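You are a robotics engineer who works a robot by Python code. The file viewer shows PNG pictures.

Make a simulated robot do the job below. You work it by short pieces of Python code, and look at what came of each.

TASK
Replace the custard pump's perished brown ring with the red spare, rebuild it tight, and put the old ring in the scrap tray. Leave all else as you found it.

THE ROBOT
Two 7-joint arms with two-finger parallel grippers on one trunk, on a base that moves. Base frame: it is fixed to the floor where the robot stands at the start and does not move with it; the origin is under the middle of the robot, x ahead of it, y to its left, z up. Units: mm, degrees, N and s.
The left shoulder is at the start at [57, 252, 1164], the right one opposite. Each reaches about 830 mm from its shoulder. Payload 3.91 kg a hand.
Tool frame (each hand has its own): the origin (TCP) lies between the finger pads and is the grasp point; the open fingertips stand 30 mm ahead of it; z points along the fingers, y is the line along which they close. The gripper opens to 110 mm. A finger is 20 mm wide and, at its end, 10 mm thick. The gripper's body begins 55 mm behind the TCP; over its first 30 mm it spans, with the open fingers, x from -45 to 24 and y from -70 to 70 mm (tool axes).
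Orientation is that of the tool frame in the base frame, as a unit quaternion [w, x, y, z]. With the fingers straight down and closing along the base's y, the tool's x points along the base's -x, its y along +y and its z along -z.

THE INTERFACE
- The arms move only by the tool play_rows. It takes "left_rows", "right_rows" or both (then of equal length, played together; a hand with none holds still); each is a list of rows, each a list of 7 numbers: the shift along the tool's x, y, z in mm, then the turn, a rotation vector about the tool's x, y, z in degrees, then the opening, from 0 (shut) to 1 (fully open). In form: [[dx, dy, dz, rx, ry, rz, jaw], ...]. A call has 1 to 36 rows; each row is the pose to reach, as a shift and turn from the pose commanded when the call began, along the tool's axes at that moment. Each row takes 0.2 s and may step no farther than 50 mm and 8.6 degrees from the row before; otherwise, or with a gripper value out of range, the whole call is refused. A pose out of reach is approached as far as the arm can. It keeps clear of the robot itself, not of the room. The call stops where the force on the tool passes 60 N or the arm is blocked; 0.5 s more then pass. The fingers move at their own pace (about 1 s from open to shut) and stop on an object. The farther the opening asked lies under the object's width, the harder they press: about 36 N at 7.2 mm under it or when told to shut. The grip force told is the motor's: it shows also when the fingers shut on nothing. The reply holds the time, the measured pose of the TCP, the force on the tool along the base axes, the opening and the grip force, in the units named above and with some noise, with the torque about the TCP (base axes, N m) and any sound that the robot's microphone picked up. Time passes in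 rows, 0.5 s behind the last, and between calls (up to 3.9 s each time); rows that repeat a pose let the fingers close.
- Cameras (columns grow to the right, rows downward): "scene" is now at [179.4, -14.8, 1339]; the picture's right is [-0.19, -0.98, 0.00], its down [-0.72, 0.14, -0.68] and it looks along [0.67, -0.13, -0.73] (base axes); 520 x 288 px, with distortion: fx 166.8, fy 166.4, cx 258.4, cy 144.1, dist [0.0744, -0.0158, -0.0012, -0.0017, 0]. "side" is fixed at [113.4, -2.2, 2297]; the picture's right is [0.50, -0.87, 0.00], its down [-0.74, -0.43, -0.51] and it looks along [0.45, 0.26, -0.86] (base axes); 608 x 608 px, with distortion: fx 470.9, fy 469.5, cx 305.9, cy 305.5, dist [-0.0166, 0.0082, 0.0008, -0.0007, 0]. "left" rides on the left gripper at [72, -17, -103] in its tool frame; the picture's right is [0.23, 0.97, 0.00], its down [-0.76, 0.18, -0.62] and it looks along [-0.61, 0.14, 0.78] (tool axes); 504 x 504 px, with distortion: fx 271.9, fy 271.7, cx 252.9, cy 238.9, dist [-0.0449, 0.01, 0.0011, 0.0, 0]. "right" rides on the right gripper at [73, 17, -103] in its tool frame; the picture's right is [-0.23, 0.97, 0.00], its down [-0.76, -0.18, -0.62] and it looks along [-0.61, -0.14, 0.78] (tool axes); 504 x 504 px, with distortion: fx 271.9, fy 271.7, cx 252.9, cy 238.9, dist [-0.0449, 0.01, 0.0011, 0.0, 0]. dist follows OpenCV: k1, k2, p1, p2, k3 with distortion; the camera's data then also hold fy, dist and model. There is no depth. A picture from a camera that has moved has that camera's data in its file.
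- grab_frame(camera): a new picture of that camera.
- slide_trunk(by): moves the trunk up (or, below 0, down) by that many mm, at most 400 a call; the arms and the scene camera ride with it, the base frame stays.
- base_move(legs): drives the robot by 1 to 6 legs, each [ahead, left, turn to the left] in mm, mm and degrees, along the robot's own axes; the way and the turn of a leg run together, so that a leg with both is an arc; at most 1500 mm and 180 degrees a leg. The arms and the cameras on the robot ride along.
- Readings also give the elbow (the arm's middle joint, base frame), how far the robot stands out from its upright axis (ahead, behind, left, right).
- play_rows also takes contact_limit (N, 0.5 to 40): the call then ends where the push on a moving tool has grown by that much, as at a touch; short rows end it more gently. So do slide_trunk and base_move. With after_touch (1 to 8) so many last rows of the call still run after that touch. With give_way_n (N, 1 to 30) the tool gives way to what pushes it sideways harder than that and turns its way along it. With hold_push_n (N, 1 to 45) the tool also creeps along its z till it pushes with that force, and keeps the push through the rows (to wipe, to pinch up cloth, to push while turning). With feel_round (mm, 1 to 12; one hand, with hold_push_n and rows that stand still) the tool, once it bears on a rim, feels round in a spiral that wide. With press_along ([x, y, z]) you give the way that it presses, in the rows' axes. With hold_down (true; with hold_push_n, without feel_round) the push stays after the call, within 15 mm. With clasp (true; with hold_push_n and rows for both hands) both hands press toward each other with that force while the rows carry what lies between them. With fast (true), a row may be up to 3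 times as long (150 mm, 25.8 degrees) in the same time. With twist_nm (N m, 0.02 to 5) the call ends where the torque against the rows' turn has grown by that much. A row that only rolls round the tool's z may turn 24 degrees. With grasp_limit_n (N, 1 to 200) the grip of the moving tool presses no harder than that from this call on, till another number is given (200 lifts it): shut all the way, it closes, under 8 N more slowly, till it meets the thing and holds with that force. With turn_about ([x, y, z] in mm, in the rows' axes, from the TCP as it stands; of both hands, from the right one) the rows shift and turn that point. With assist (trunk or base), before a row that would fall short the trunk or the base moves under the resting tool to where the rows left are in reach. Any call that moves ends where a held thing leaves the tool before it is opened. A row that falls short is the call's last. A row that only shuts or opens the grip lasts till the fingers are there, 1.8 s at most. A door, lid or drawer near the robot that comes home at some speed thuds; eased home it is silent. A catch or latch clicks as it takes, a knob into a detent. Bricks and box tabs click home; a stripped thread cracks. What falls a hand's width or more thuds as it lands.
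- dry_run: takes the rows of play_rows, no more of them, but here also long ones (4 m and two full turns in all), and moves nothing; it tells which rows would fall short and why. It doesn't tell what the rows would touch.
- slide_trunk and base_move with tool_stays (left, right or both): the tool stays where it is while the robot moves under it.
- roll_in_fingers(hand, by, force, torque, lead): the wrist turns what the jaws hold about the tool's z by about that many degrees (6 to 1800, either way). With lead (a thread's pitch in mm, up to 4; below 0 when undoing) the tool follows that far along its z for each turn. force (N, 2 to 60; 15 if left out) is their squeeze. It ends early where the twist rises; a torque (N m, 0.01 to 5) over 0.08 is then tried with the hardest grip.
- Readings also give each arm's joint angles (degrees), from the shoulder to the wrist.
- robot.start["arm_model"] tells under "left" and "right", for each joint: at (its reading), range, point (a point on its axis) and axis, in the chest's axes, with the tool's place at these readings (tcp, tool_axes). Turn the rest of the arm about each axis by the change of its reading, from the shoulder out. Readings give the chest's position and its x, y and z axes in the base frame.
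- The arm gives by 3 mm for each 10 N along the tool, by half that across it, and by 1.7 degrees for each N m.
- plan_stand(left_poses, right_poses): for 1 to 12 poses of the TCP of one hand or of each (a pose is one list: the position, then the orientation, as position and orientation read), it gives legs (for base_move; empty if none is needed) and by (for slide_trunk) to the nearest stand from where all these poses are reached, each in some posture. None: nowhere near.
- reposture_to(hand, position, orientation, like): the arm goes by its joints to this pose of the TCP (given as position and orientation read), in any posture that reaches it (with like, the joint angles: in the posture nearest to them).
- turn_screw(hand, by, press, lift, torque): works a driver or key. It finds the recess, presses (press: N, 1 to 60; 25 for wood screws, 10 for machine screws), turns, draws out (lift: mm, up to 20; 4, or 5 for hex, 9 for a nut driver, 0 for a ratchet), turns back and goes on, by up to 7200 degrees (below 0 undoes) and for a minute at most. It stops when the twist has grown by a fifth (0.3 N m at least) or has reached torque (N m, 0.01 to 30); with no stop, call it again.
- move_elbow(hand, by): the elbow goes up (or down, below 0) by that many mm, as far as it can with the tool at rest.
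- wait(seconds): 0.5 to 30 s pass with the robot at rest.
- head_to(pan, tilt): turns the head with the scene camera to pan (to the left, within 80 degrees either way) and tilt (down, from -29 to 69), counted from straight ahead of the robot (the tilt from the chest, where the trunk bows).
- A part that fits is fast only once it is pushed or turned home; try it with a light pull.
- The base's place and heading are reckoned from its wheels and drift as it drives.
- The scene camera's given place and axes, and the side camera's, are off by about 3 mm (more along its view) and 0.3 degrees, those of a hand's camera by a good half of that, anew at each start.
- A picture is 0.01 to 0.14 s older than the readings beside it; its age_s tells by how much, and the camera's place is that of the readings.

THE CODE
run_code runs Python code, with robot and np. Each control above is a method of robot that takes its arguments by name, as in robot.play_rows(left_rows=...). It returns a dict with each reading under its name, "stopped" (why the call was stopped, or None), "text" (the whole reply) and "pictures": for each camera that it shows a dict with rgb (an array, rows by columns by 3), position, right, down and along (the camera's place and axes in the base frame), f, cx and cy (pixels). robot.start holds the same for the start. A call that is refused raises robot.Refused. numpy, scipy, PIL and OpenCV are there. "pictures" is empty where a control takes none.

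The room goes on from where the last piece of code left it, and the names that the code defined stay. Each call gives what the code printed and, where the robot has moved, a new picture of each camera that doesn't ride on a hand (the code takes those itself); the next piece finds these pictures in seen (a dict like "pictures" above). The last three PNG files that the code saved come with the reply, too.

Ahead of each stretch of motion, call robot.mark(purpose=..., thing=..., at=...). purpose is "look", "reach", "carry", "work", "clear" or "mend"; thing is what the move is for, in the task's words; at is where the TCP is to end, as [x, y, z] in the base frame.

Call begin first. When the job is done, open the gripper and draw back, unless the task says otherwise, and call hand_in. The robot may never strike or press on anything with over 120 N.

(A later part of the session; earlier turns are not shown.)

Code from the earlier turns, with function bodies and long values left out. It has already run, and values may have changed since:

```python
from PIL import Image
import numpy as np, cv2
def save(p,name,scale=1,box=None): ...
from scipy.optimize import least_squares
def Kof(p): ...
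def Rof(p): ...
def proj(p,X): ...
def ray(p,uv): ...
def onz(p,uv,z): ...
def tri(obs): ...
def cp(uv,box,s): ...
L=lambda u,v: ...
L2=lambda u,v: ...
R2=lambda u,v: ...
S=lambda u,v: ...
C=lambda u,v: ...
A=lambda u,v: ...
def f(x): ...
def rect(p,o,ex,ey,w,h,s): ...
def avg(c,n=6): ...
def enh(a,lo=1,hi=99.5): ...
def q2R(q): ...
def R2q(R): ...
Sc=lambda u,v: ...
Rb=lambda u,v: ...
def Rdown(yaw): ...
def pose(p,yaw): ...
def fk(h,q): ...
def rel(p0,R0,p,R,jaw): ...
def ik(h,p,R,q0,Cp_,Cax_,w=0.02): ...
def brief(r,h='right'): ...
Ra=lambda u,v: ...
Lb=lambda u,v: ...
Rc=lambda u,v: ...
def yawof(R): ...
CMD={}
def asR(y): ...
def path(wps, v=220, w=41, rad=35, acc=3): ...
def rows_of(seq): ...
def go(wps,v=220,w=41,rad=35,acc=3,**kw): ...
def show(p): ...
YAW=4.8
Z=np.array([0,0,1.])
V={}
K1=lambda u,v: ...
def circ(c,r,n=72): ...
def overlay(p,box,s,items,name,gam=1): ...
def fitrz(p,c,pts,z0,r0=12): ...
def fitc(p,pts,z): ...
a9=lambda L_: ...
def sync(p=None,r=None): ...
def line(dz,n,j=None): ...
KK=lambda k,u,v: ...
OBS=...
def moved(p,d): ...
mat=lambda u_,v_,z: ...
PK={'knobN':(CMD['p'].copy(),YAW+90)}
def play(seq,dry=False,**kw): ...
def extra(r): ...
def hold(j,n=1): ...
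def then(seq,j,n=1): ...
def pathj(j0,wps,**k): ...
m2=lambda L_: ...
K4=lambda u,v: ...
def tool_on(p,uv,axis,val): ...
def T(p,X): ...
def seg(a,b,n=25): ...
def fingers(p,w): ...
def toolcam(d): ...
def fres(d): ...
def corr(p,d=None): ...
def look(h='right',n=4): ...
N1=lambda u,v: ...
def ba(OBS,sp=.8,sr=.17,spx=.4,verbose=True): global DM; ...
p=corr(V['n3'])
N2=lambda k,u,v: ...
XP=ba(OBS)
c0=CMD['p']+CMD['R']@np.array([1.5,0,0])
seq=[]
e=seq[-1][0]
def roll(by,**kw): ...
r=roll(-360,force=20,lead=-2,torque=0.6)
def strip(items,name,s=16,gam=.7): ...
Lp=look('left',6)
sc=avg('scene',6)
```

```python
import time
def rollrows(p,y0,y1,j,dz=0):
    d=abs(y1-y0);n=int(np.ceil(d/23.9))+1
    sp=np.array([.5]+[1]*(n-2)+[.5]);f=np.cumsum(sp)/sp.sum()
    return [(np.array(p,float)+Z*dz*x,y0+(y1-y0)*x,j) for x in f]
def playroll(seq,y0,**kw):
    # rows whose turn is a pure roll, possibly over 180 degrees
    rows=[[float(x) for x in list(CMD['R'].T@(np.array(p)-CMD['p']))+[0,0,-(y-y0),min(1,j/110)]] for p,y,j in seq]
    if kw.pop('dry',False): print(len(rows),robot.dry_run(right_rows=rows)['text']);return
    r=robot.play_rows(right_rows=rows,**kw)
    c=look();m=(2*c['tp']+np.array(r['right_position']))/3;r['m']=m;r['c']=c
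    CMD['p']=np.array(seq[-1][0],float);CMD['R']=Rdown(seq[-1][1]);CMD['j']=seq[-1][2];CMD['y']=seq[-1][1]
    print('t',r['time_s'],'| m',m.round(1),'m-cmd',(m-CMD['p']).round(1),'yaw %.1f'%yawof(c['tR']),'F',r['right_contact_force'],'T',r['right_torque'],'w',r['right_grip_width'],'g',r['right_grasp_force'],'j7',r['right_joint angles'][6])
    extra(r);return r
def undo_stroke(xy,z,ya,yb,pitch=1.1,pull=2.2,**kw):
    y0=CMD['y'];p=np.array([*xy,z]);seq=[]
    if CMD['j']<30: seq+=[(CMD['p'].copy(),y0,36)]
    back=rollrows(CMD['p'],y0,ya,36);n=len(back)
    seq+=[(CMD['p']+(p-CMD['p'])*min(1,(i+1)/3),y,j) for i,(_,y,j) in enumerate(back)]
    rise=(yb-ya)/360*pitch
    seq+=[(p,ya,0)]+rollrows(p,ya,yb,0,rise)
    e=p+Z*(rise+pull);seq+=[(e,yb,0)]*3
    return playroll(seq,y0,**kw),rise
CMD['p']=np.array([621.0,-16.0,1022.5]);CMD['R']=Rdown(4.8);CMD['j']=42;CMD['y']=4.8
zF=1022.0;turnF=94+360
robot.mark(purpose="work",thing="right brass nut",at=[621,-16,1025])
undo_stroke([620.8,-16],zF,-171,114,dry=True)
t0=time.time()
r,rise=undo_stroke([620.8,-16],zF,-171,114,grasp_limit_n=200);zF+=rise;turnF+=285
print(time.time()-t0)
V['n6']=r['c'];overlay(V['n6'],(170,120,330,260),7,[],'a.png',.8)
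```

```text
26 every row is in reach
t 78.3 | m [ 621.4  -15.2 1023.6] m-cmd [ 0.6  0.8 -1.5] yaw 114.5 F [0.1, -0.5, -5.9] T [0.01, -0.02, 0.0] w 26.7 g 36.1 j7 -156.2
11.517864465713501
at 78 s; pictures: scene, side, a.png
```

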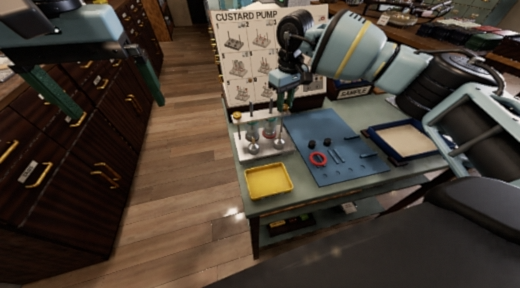

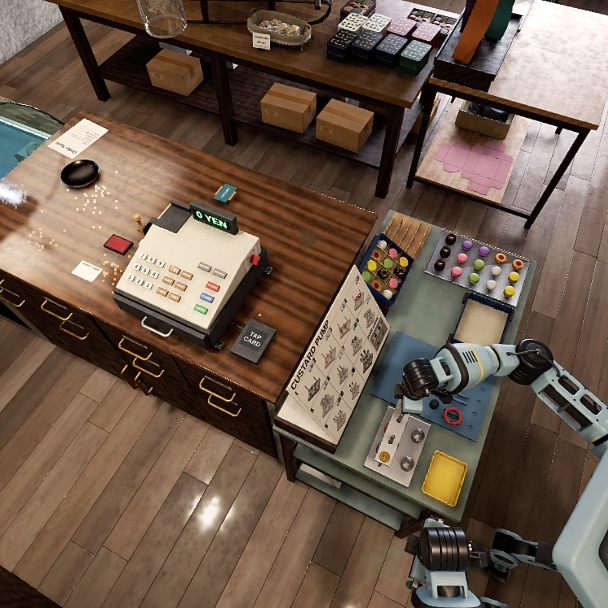

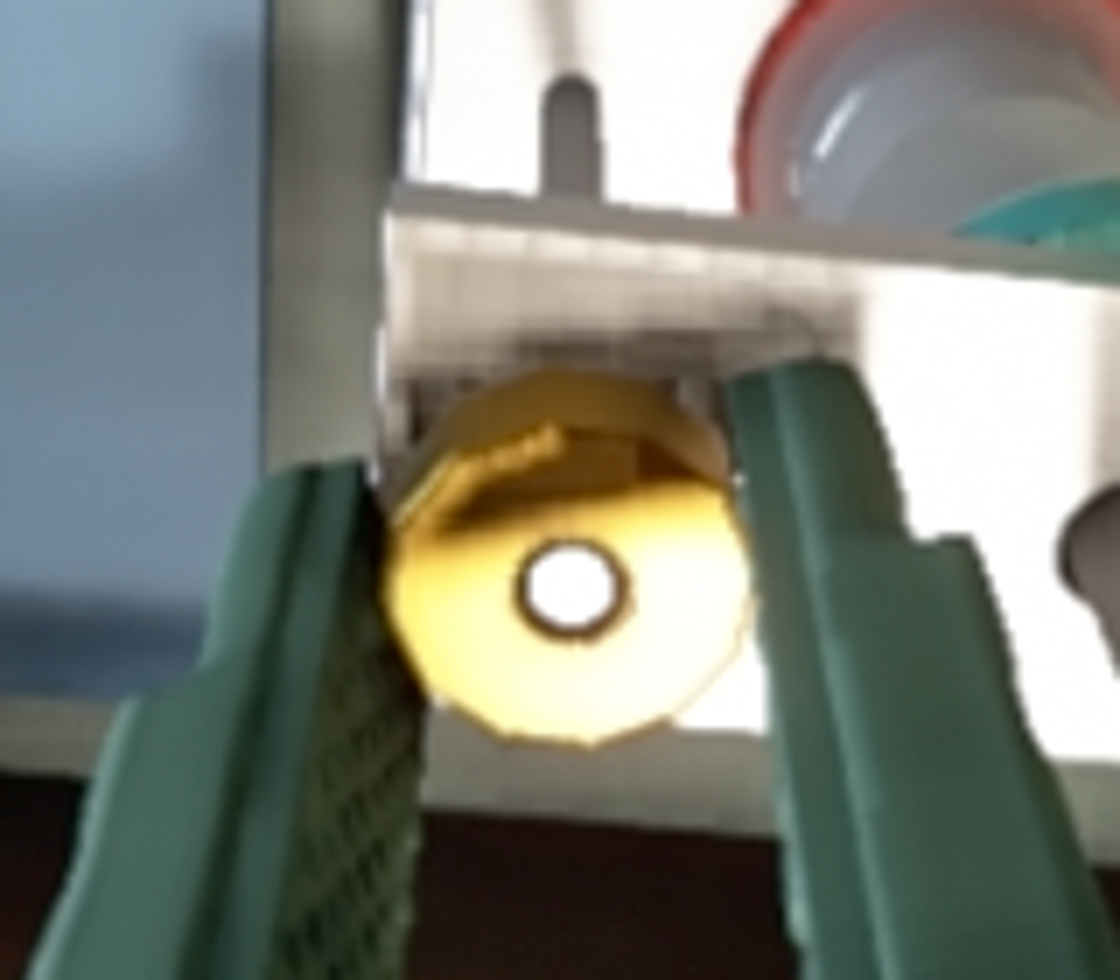

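```python
ims=[]
for i in range(3):
    r,rise=undo_stroke([620.8,-16],zF,-171,114);zF+=rise;turnF+=285
    ims.append((r['c'],(216,165,286,235)))
    if r['right_contact_force'][2]>-2.5 or r['stopped']: break
print(turnF,zF)
strip(ims,'a.png',7,.9)
```

```text
t 85.9 | m [ 621.7  -15.  1024. ] m-cmd [ 0.9  1.  -1.9] yaw 114.4 F [2.1, -1.6, -2.8] T [0.01, -0.24, 0.03] w 26.2 g 35.9 j7 -156.2
t 93.1 | m [ 621.6  -15.  1024.6] m-cmd [ 0.8  1.  -2.2] yaw 114.5 F [1.3, -1.0, -4.7] T [0.02, -0.27, 0.0] w 26.7 g 35.8 j7 -156.4
t 100.8 | m [ 621.5  -15.3 1027.6] m-cmd [ 0.7  0.7 -0.1] yaw 114.3 F [0.3, -0.9, -0.3] T [0.0, -0.02, -0.01] w 26.6 g 36.0 j7 -156.2
1594 1025.4833333333333
at 101 s; pictures: scene, side, a.png
```

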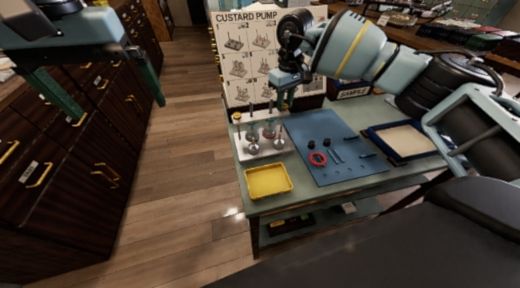

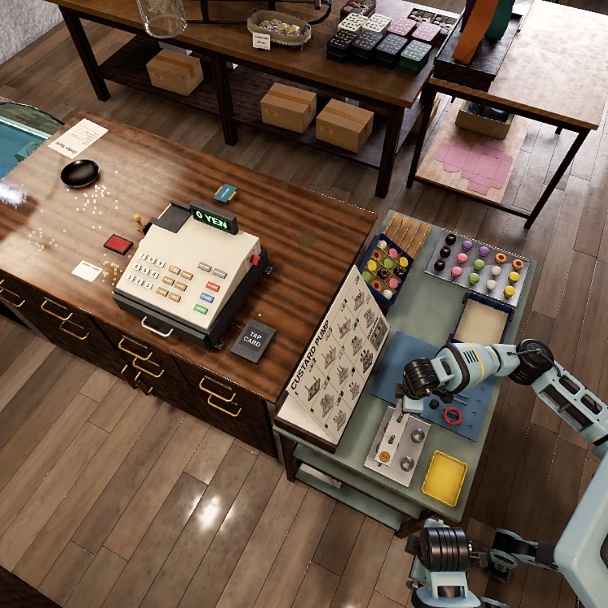

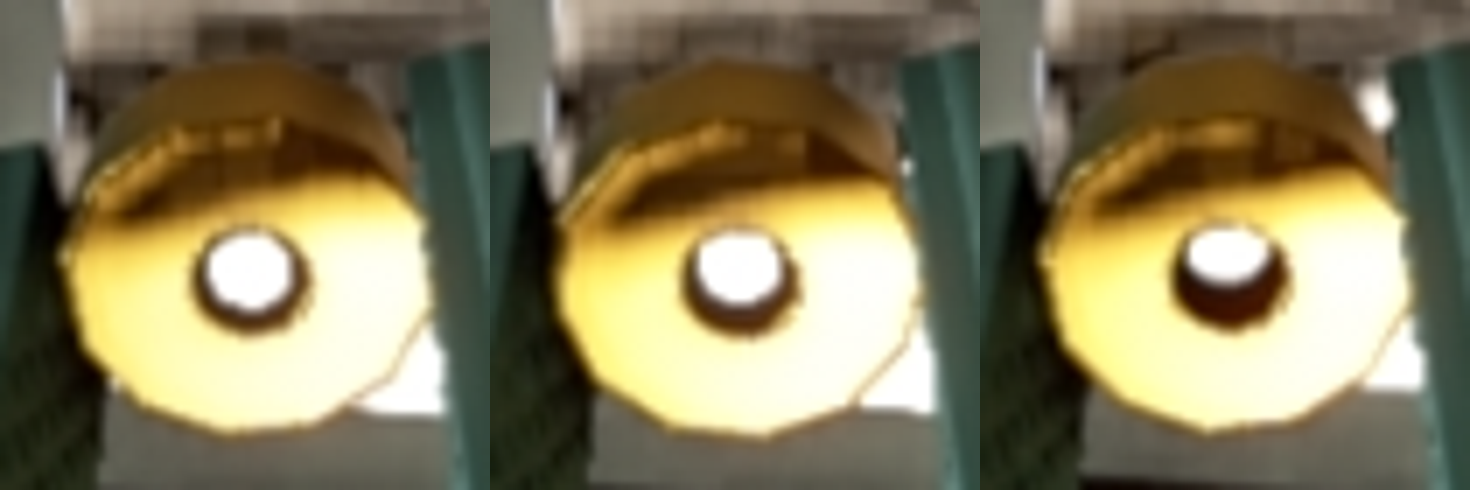

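```python
V['n7']=r['c']
nF=mat(160,150,0)
robot.mark(purpose="carry",thing="right brass nut",at=list(nF+Z*900))
r=play(line(15,3),contact_limit=6)
V['n8']=look();overlay(V['n8'],(170,120,330,260),7,[],'a.png',.8)
if not r['stopped']:
    go([([640,-17,1058],108,0),([800,-70,1040],50,0),(nF+Z*960,15,0),(nF+Z*906,YAW,0)],rad=50)
    r=play(line(-12,6),contact_limit=2.5)
    V['m2']=look();save(V['m2'],'r.png',2)
```

```text
t 101.7 | m [ 619.9  -16.  1044. ] m-cmd [-0.9  0.   1.4] yaw 114.3 tilt [-0.17 -0.02] F [-0.6, 0.5, -1.0] T [0.02, -0.01, 0.0] w 26.6 g 36.0 j7 -156.1
t 105.4 | m [835.  -85.3 907.2] m-cmd [1.1 0.8 1.2] yaw 5.2 tilt [-0.  -0.2] F [-0.3, 0.6, -1.2] T [0.01, 0.02, -0.03] w 26.6 g 35.9 j7 -62.8
t 106.8 | m [834.8 -84.  901.4] m-cmd [0.9 2.1 0. ] yaw 5.4 tilt [-0.17 -0.21] F [-0.2, -0.6, -0.7] T [0.0, 0.01, -0.02] w 26.6 g 35.9 j7 -63.0
   > stopped in row 4 (right hand): the force on the tool changed by as much as was asked; the commanded pose now lies on the row's line, as far along as the tool got
at 107 s; pictures: scene, side, a.png, r.png
```

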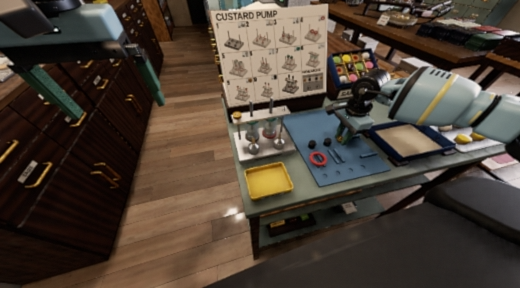

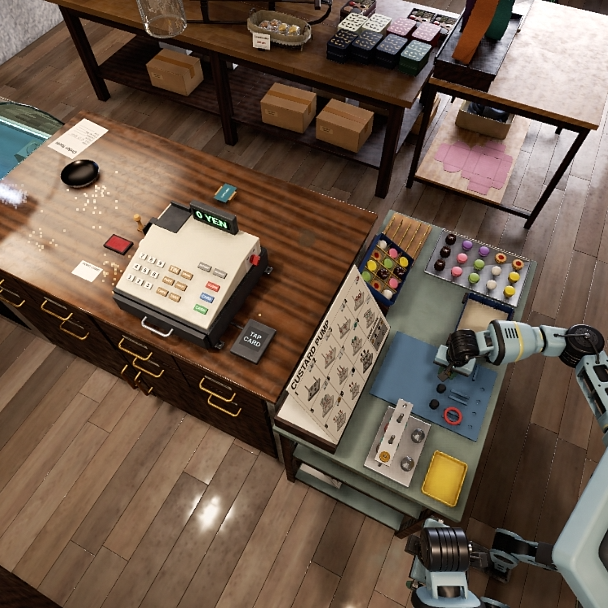

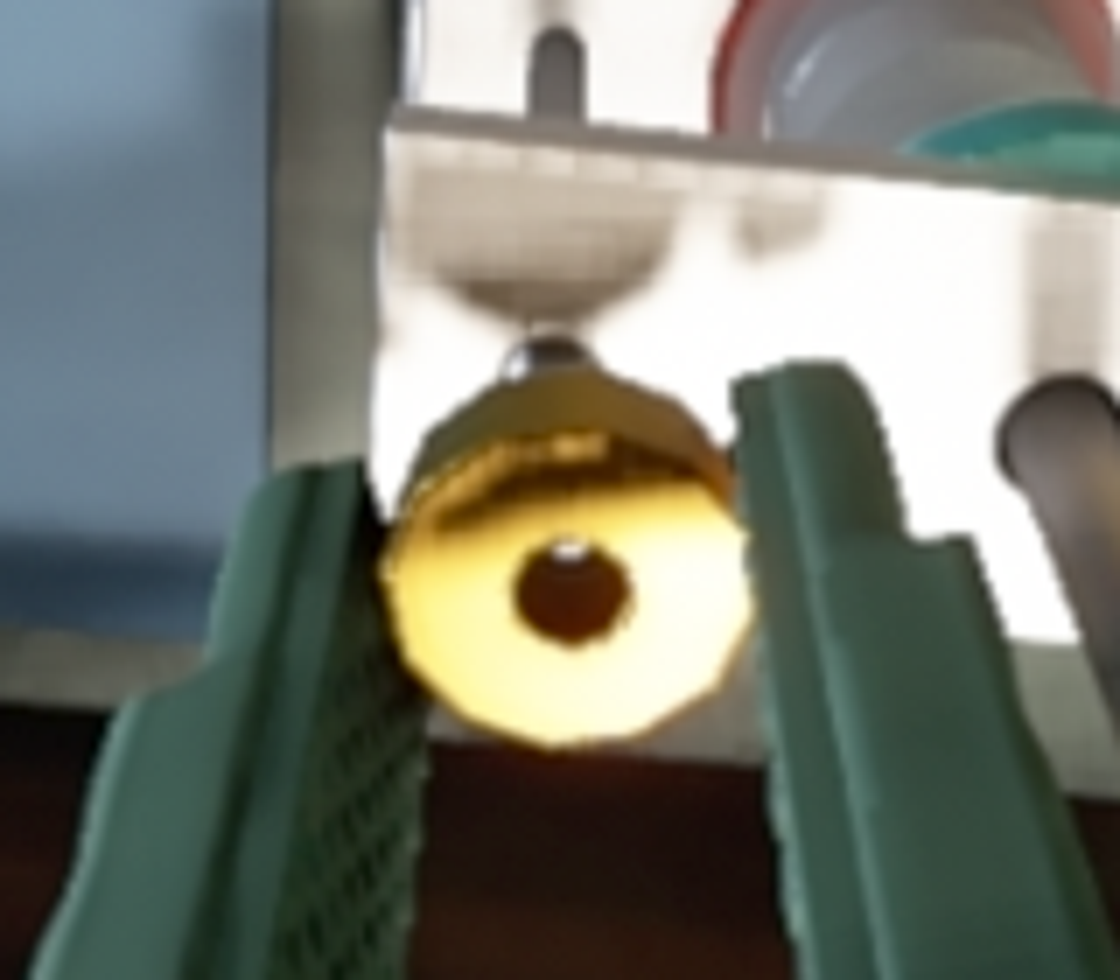

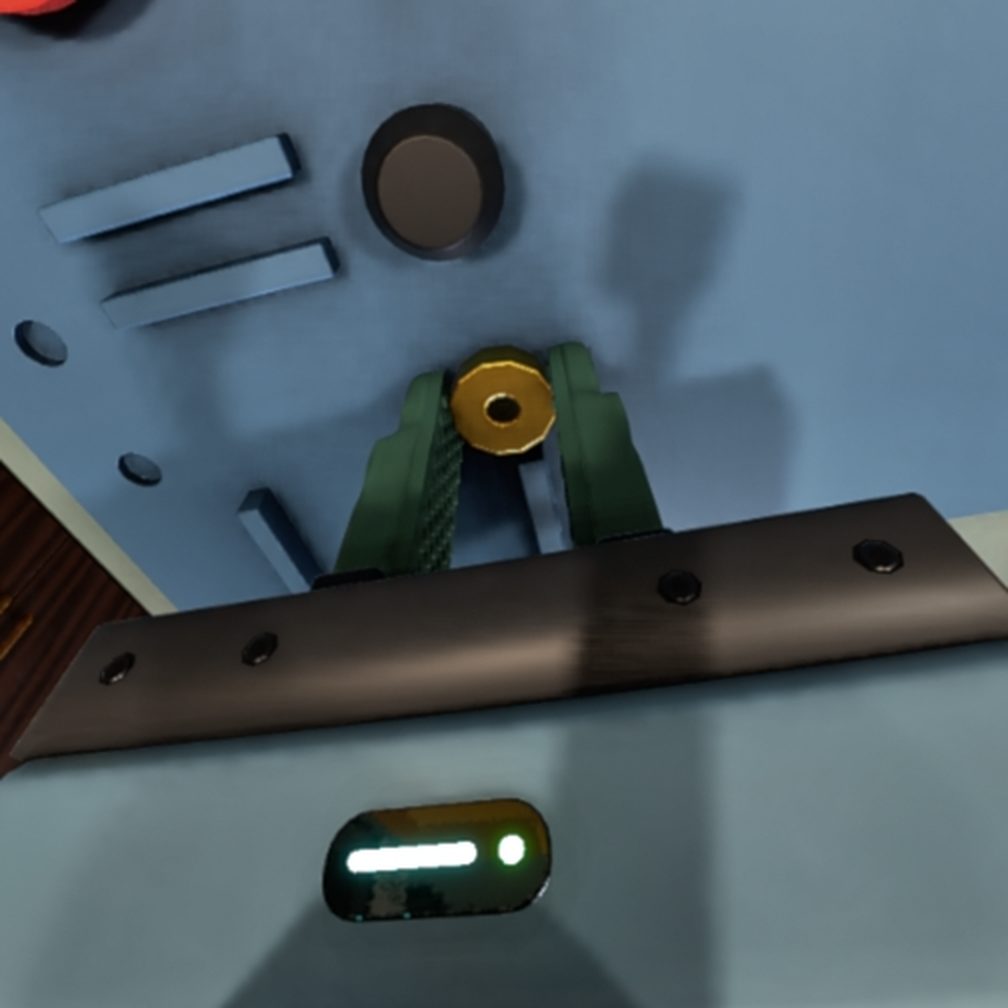

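```python
PK['nutF']=(r['m'].copy(),YAW)
def asR(y): return Rdown(y) if np.isscalar(y) else np.asarray(y)
def ypath(wps,v=220,w=100,rad=35,acc=3,j0=None):
    # upright tool, yaw unwrapped
    Ps=[CMD['p']]+[np.array(x[0],float) for x in wps]; Ys=[CMD['y']]+[x[1] for x in wps]; Js=[CMD['j'] if j0 is None else j0]+[x[2] for x in wps]
    n=len(wps); Ls=[np.linalg.norm(Ps[i+1]-Ps[i]) for i in range(n)]
    A_=np.array([[*p,y,j] for p,y,j in zip(Ps,Ys,Js)])
    at=lambda s:np.array([np.interp(s,np.arange(n+1),A_[:,k]) for k in range(5)])
    ss=np.linspace(0,n,n*100+1);D=np.array([at(s) for s in ss])
    for i in range(1,n):
        if min(Ls[i-1],Ls[i])<1e-3: continue
        rr=rad[i-1] if not np.isscalar(rad) else rad
        r_=min(rr,Ls[i-1]*.48,Ls[i]*.48);a=i-r_/Ls[i-1];b=i+r_/Ls[i];a_=at(a);b_=at(b)
        for k,s in enumerate(ss):
            if a<s<b:
                t=.5*(s-a)/(i-a) if s<i else .5+.5*(s-i)/(b-i)
                D[k,:4]=((1-t)**2*a_+2*t*(1-t)*A_[i]+t*t*b_)[:4]
    dd=np.diff(D,axis=0);c=np.concatenate([[0],np.cumsum(np.maximum(np.maximum(np.linalg.norm(dd[:,:3],axis=1)/v,np.abs(dd[:,3])/w),1e-6))])
    N=1
    while True:
        sp=np.array([min(1,(k+1)/acc,(N-k)/acc) for k in range(N)])
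        if sp.sum()*.2>=c[-1]: break
        N+=1
    tt=np.cumsum(sp)/sp.sum()*c[-1]
    O=np.stack([np.interp(tt,c,D[:,k]) for k in range(5)],1)
    return [(o[:3],float(o[3]),float(o[4])) for o in O]
def run(seq,**kw):
    p0=CMD['p'].copy();y0=CMD['y']
    rows=[[float(x) for x in list(CMD['R'].T@(np.array(p)-p0))+[0,0,-(y-y0),min(1,j/110)]] for p,y,j in seq]
    if kw.pop('dry',False): print(len(rows),robot.dry_run(right_rows=rows)['text']);return
    r=robot.play_rows(right_rows=rows,**kw)
    c=look();m=(2*c['tp']+np.array(r['right_position']))/3;r['m']=m;r['c']=c
    CMD['p']=np.array(seq[-1][0],float);CMD['j']=seq[-1][2];CMD['y']=seq[-1][1]
    if r['stopped']:
        import re
        k=re.search(r'row (\d+)',r['stopped']);k=int(k.group(1)) if k else len(seq)
        S_=[(p0,y0,None)]+list(seq[:k]);best=None;ym=yawof(c['tR'])
        for a,b in zip(S_[:-1],S_[1:]):
            for t in np.linspace(0,1,41):
                x=np.array(a[0])*(1-t)+np.array(b[0])*t;y=a[1]*(1-t)+b[1]*t
                e=np.linalg.norm(x-m)**2+(((y-ym+180)%360-180)*2)**2
                if best is None or e<=best[0]: best=(e,x,y)
        CMD['p'],CMD['y']=best[1],best[2];CMD['j']=seq[k-1][2]
    CMD['R']=Rdown(CMD['y'])
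    print('t',r['time_s'],'| m',m.round(1),'m-cmd',(m-CMD['p']).round(1),'yaw %.1f/%.1f'%(yawof(c['tR']),CMD['y']),'tilt',np.degrees(c['tR'][:2,2]).round(2),'F',r['right_contact_force'],'T',r['right_torque'],'w',r['right_grip_width'],'g',r['right_grasp_force'],'j7',r['right_joint angles'][6])
    extra(r);return r
def hold(j,n=1): return [(CMD['p'].copy(),CMD['y'],j)]*n
def line(dz,n,j=None):
    p0=CMD['p'].copy();return [(p0+np.array([0,0,dz*(i+1)/n]),CMD['y'],CMD['j'] if j is None else j) for i in range(n)]
CMD['y']=YAW
NN=np.array([462.5,-29.5])
seq=hold(38)+ypath([(nF+Z*1000,-20,40),([700,-55,1095],-70,40),([*NN,1092],-165,40),([*NN,1020],-181,40)],j0=38,rad=[50,60,28])
run(seq,dry=True)
robot.mark(purpose="reach",thing="left brass nut",at=[*NN,1020])
r=run(seq);V['o1']=r['c'];save(V['o1'],'r.png',2);overlay(V['o1'],(170,120,330,260),7,[circ([*NN,1002],14)],'a.png',.8)
```

```text
16 every row is in reach
Traceback (most recent call last):
  File "code40", line 56, in <module>
    r=run(seq);V['o1']=r['c'];save(V['o1'],'r.png',2);overlay(V['o1'],(170,120,330,260),7,[circ([*NN,1002],14)],'a.png',.8)
  File "code40", line 32, in run
    r=robot.play_rows(right_rows=rows,**kw)
Refused: row 4 steps farther than a row can; nothing moved
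at 107 s; pictures: scene, side
```

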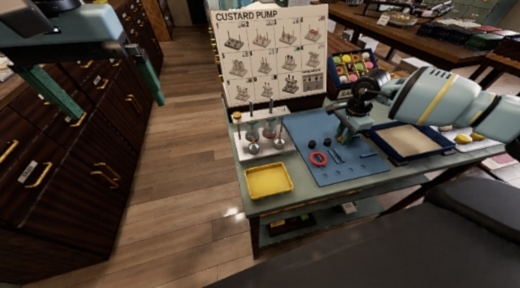

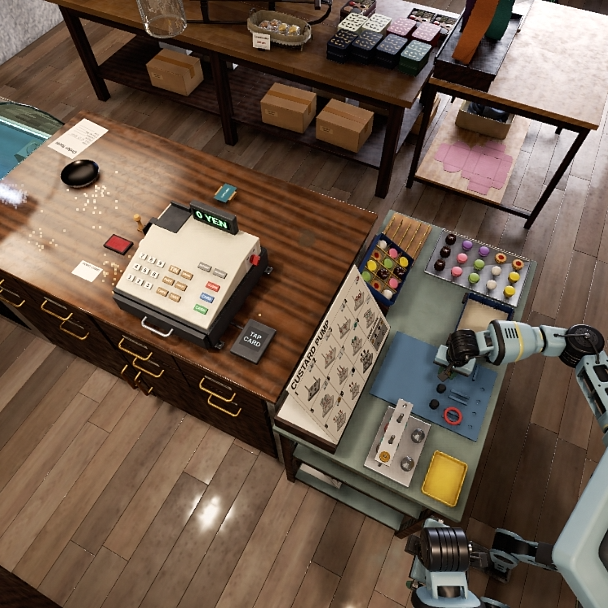

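```python
ypath.__defaults__=(220,42,35,3,None)
seq=hold(38)+ypath([(nF+Z*1000,-22,40),([700,-55,1095],-72,40),([*NN,1092],-158,40),([*NN,1020],-181,40)],j0=38,rad=[50,60,28])
print(len(seq))
r=run(seq);V['o1']=r['c'];save(V['o1'],'r.png',2);overlay(V['o1'],(170,120,330,260),7,[circ([*NN,1002],14)],'a.png',.8)
```

```text
26
t 112.7 | m [ 461.7  -32.2 1020.6] m-cmd [-0.8 -2.7  0.6] yaw 179.4/-181.0 tilt [-0.   -0.23] F [0.3, 0.6, -0.5] T [-0.04, -0.02, 0.0] w 39.5 g 0.1 j7 149.3
at 113 s; pictures: scene, side, r.png, a.png
```

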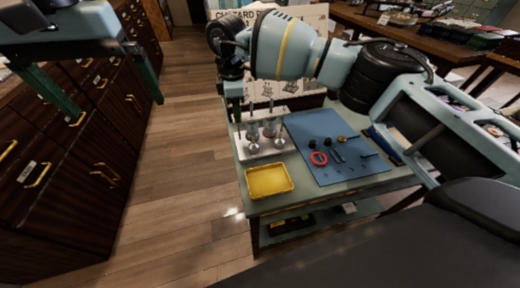

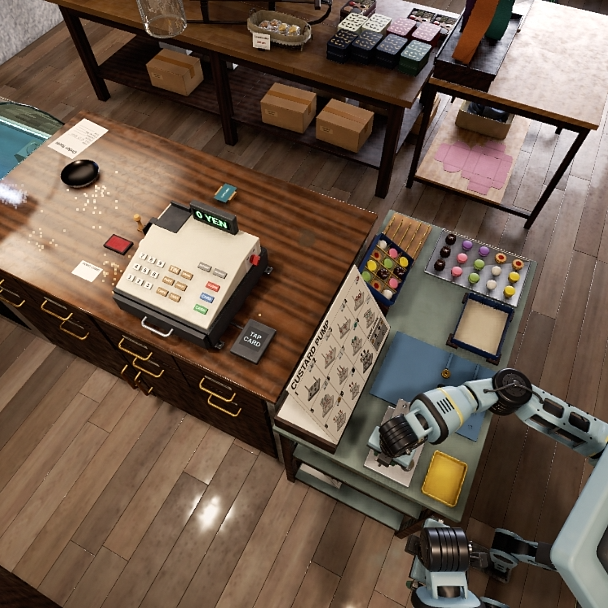

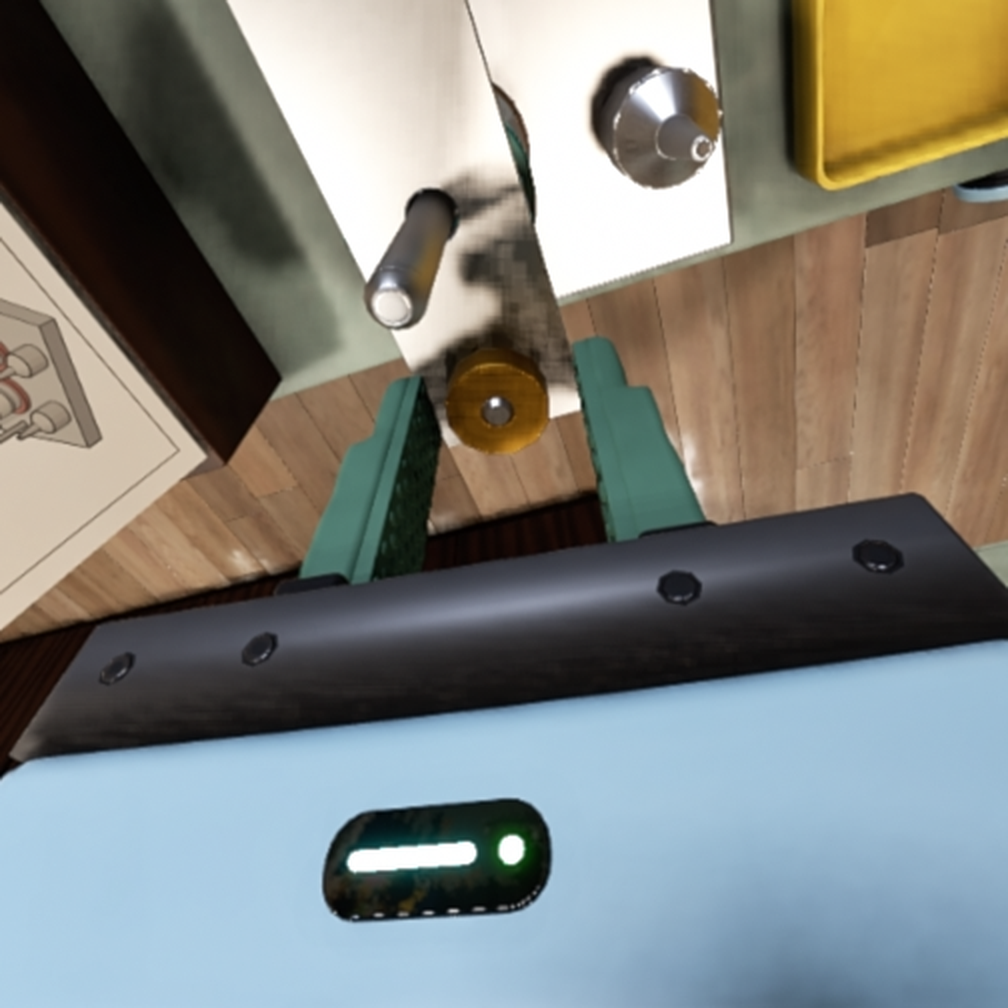

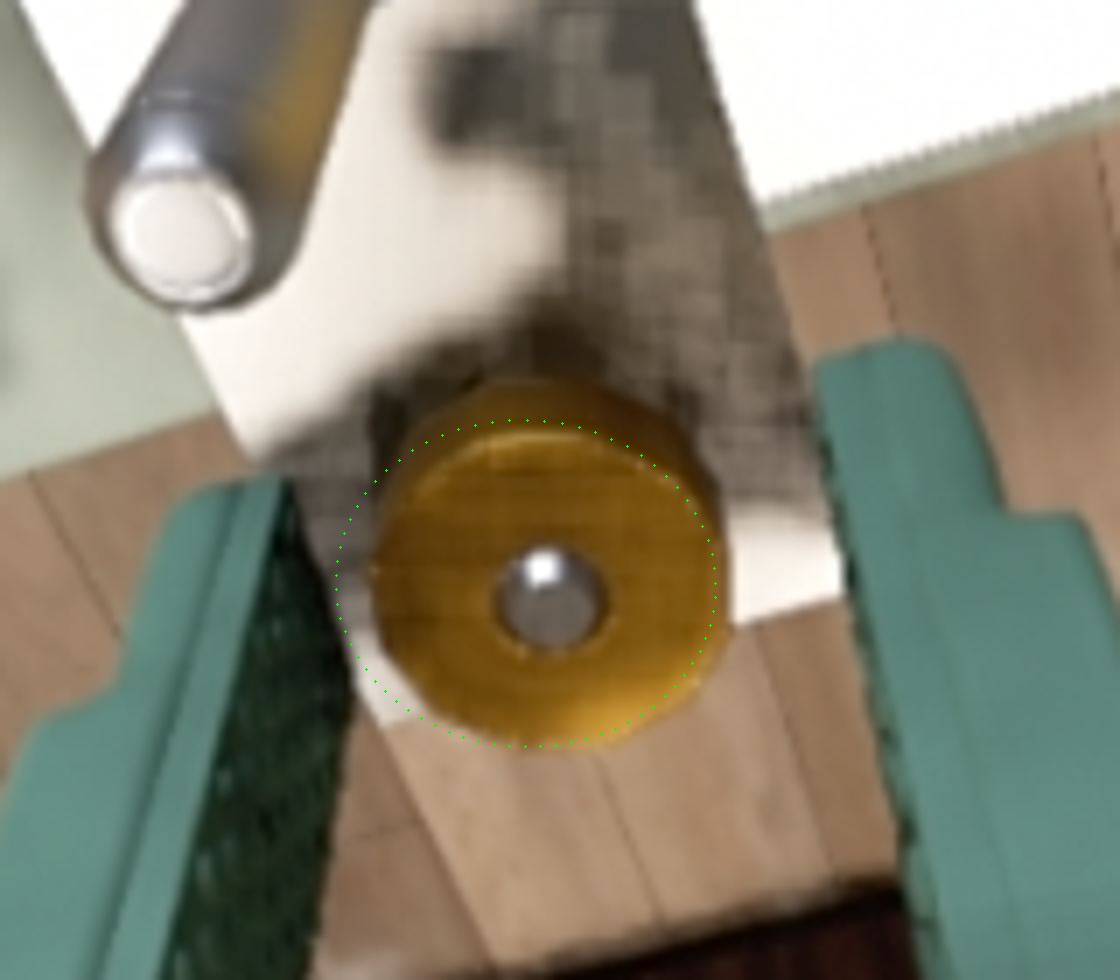

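```python
print(tool_on(V['o1'],cp((553,592),(170,120),7),2,19).round(1))
def undo_stroke(xy,z,ya,yb,pitch=1.0,pull=2.0,**kw):
    y0=CMD['y'];p=np.array([*xy,z]);seq=[]
    if CMD['j']<30: seq+=[(CMD['p'].copy(),y0,36)]
    if abs(y0-ya)>1:
        back=rollrows(CMD['p'],y0,ya,36)
        seq+=[(CMD['p']+(p-CMD['p'])*min(1,(i+1)/6),y,j) for i,(_,y,j) in enumerate(back)]
    else: seq+=[(p,ya,34)]
    rise=(yb-ya)/360*pitch
    seq+=[(p,ya,0)]+rollrows(p,ya,yb,0,rise)
    e=p+Z*(rise+pull);seq+=[(e,yb,0)]*3
    return run(seq,**kw),rise
NN=np.array([463.0,-28.7]);zN=1019.6;turnN=0
robot.mark(purpose="work",thing="left brass nut",at=[*NN,1024])
ims=[]
r,rise=undo_stroke(NN,zN,-181,122,twist_nm=0.8);zN+=rise;turnN+=303
ims.append((r['c'],(216,165,286,235)));V['o2']=r['c']
strip(ims,'a.png',7,.9);save(V['o2'],'r.png',2)
```

```text
[ 1.1 -1.3 19. ]
t 116.8 | m [ 463.4  -29.9 1023.5] m-cmd [ 0.4 -1.2  1.1] yaw 122.4/122.0 tilt [-0.29 -0.15] F [-2.7, -1.6, -2.5] T [0.05, 0.01, -0.06] w 26.3 g 36.1 j7 -153.9
at 117 s; pictures: scene, side, a.png, r.png
```

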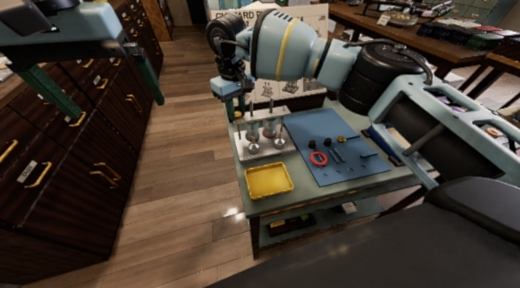

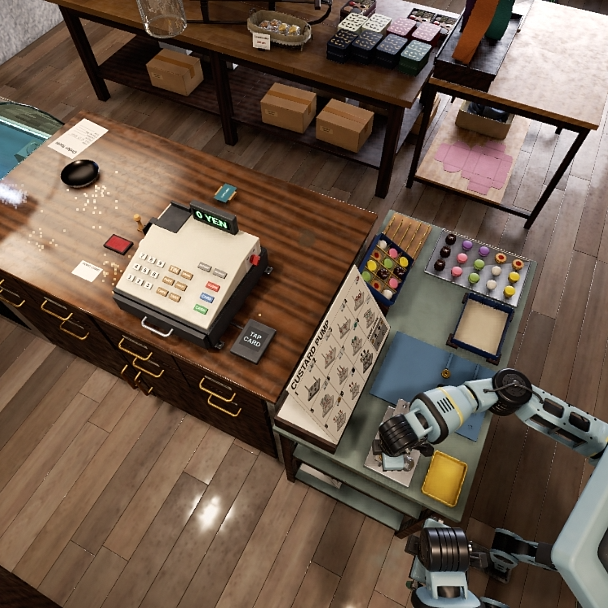

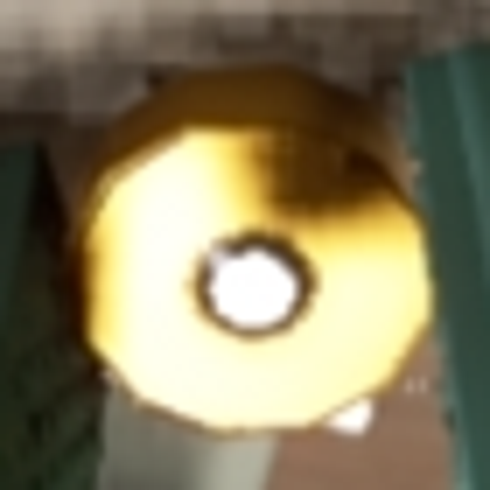

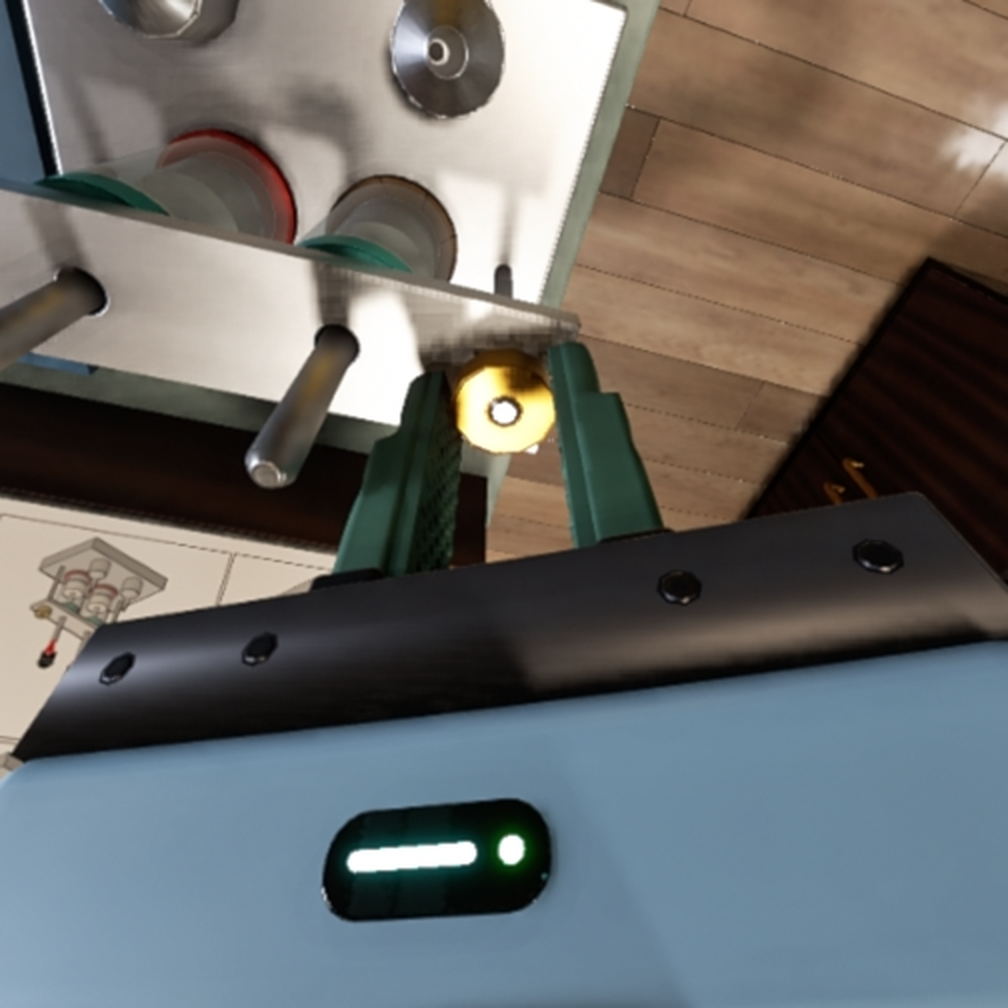

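```python
ims=[];zN-=0.5;NN=np.array([462.7,-29.0])
for i in range(4):
    r,rise=undo_stroke(NN,zN,-181,122,pull=2.8);zN+=rise;turnN+=303
    ims.append((r['c'],(216,165,286,235)))
    if r['right_contact_force'][2]>-2 or r['stopped']: break
print(turnN,zN)
strip(ims,'a.png',5,.9)
```

```text
t 124.4 | m [ 462.4  -29.5 1021.6] m-cmd [-0.3 -0.5 -2. ] yaw 122.3/122.0 tilt [-0.03 -0.35] F [1.7, 0.7, -5.6] T [0.06, 0.06, 0.0] w 26.7 g 35.6 j7 -154.0
t 132.8 | m [ 463.   -29.4 1024.1] m-cmd [ 0.3 -0.4 -0.4] yaw 122.2/122.0 tilt [ 0.05 -0.31] F [-0.6, -0.9, -4.8] T [-0.01, 0.03, 0.03] w 26.2 g 36.5 j7 -154.0
t 140.8 | m [ 463.4  -30.5 1024.3] m-cmd [ 0.7 -1.5 -0.9] yaw 122.3/122.0 tilt [-0.04 -0.17] F [0.3, -0.6, -5.1] T [0.0, -0.01, -0.01] w 26.2 g 36.4 j7 -154.0
t 148.8 | m [ 463.1  -29.9 1028. ] m-cmd [ 0.4 -0.9  1.9] yaw 122.2/122.0 tilt [-0.26 -0.34] F [0.6, -0.2, 0.2] T [-0.03, 0.0, 0.02] w 26.4 g 35.8 j7 -154.3
1515 1023.3083333333335
at 149 s; pictures: scene, side, a.png
```

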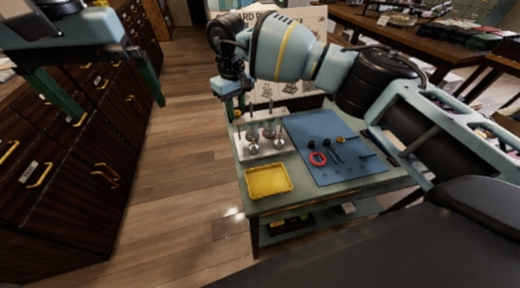

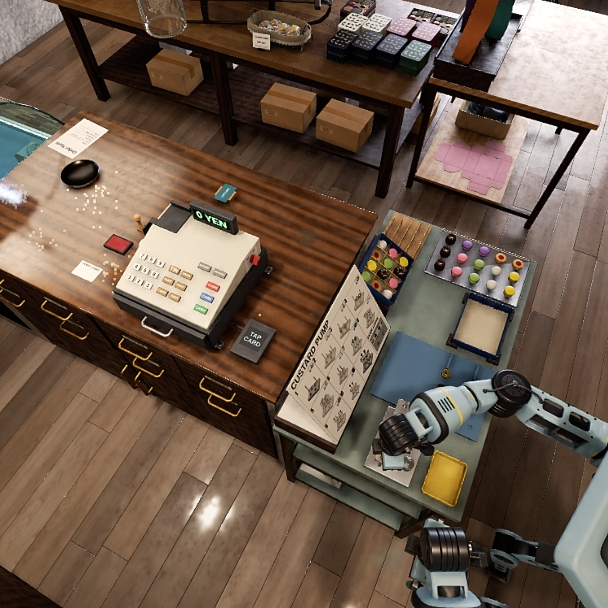

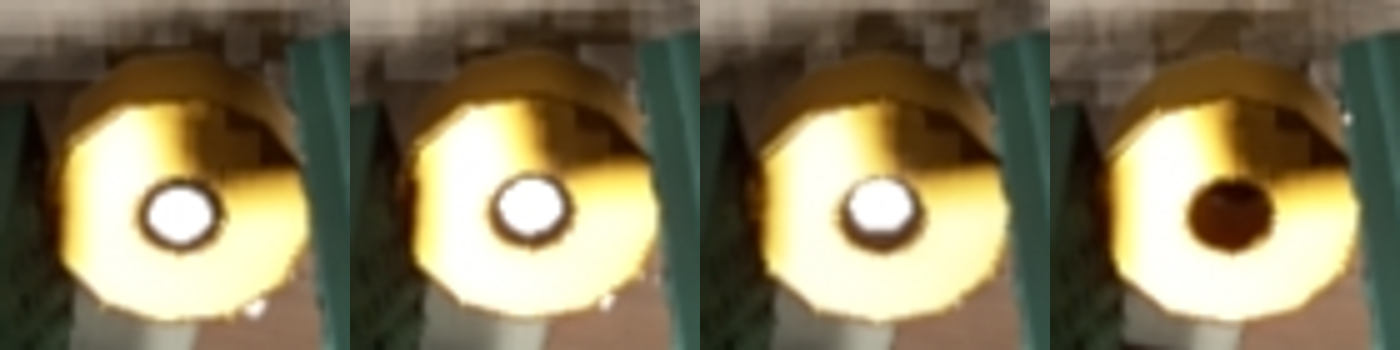

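```python
V['o3']=r['c']
nN=mat(160,212,0)
robot.mark(purpose="carry",thing="left brass nut",at=list(nN+Z*901))
r=run(line(16,3),contact_limit=6)
if not r['stopped']:
    r=run(ypath([([*NN,1096],108,0),([780,-28,1096],35,0),(nN+Z*980,12,0),(nN+Z*900.3,YAW,0)],rad=[22,70,40],acc=4))
    PK['nutN']=(r['m'].copy(),YAW);V['m3']=r['c'];save(V['m3'],'a.png',2)
    BC=np.array([541.9,-22.7])
    if r['right_contact_force'][2]<8 and r['right_grip_width']>20:
        robot.mark(purpose="reach",thing="bridge",at=[*BC,1010])
        r=run(hold(38)+ypath([(nN+Z*1000,YAW,50),([700,-24,1092],YAW,60),([*BC,1092],YAW,60),([*BC,1050],YAW,60)],j0=38,rad=[50,60,14]))
        V['b1']=r['c'];save(V['b1'],'r.png',2)
```

```text
t 149.8 | m [ 464.   -30.5 1042.5] m-cmd [ 1.3 -1.5  0.3] yaw 122.1/122.0 tilt [-0.32 -0.41] F [0.4, -0.2, -0.3] T [-0.05, -0.02, -0.01] w 26.4 g 35.7 j7 -154.3
t 153.9 | m [827.3 -23.5 899.9] m-cmd [-1.4  0.9 -0.4] yaw 5.2/4.8 tilt [-0.26 -0.01] F [-0.9, -0.2, -0.1] T [0.0, 0.02, 0.02] w 26.4 g 35.7 j7 -69.6
t 157.4 | m [ 543.2  -23.5 1053.6] m-cmd [ 1.3 -0.8  3.6] yaw 5.0/4.8 tilt [-0.36 -0.1 ] F [0.6, -0.2, -0.3] T [0.01, 0.01, -0.01] w 59.3 g 0.1 j7 -40.8
at 157 s; pictures: scene, side, a.png, r.png
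```

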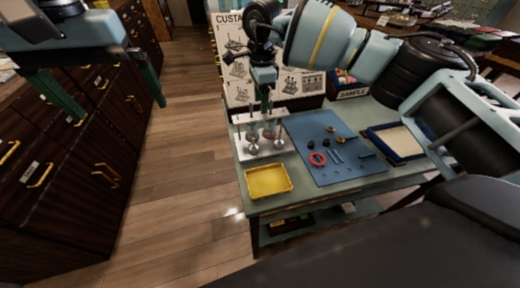

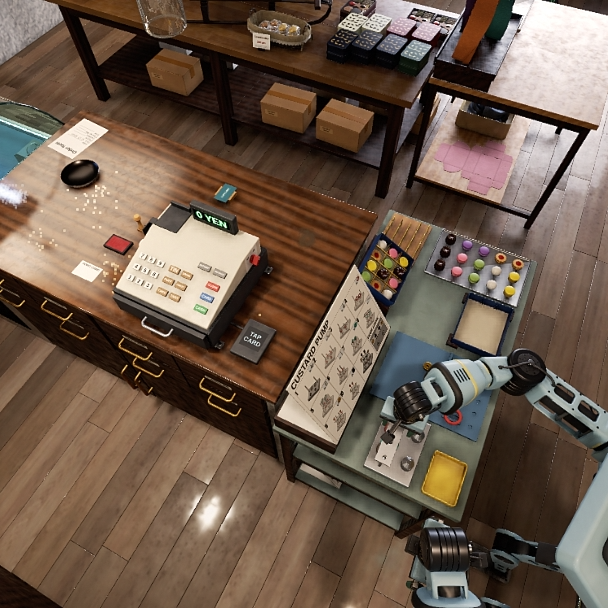

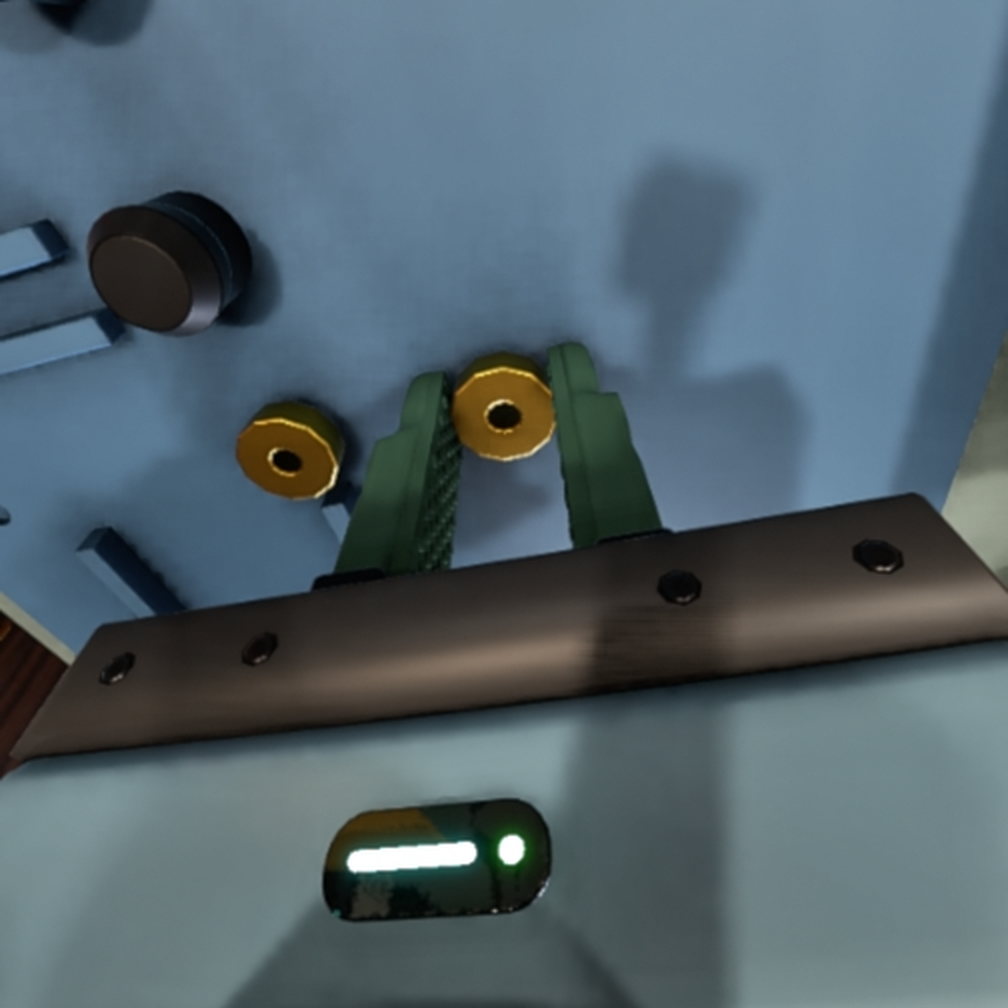

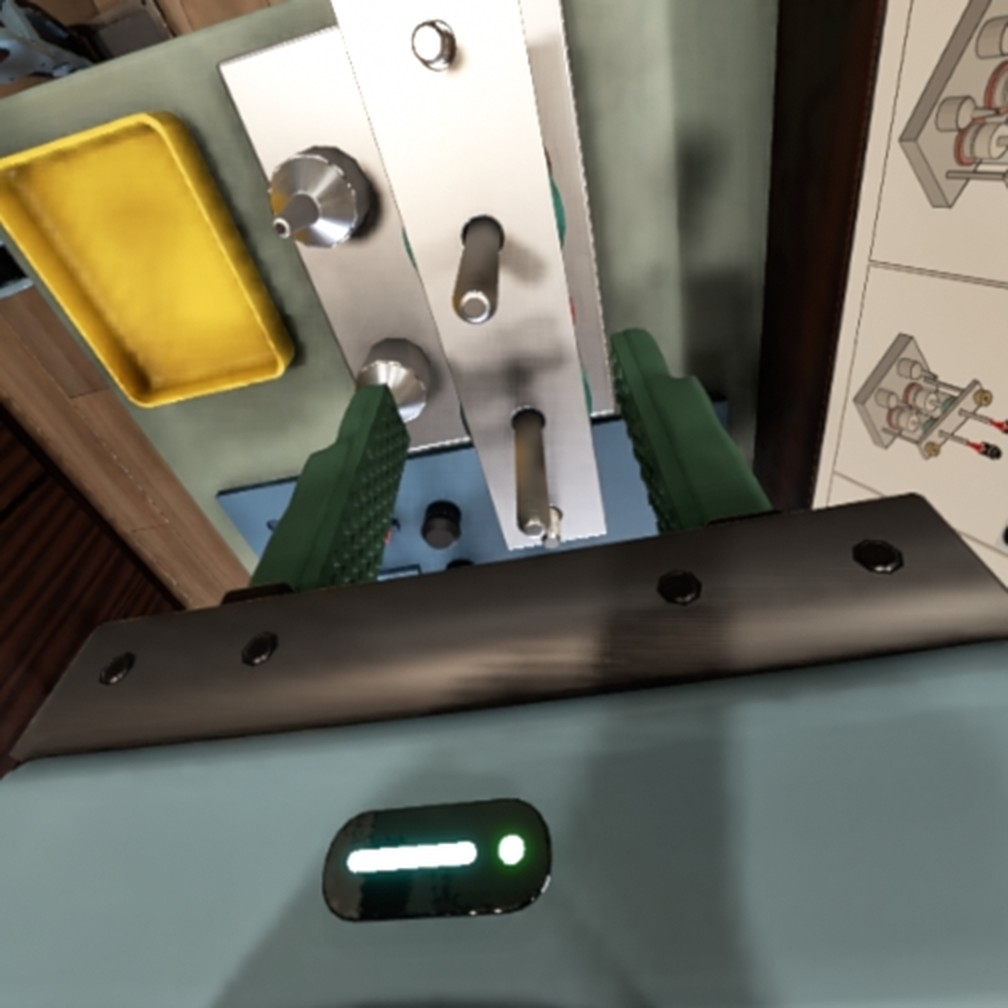

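```python
overlay(V['b1'],(100,5,320,170),6,[np.array([XP[k] for k in XP])],'a.png',1)
overlay(V['b1'],(220,190,320,285),10,[np.array([XP[k] for k in XP])],'b.png',1)
```

```text
at 157 s; pictures: a.png, b.png
```

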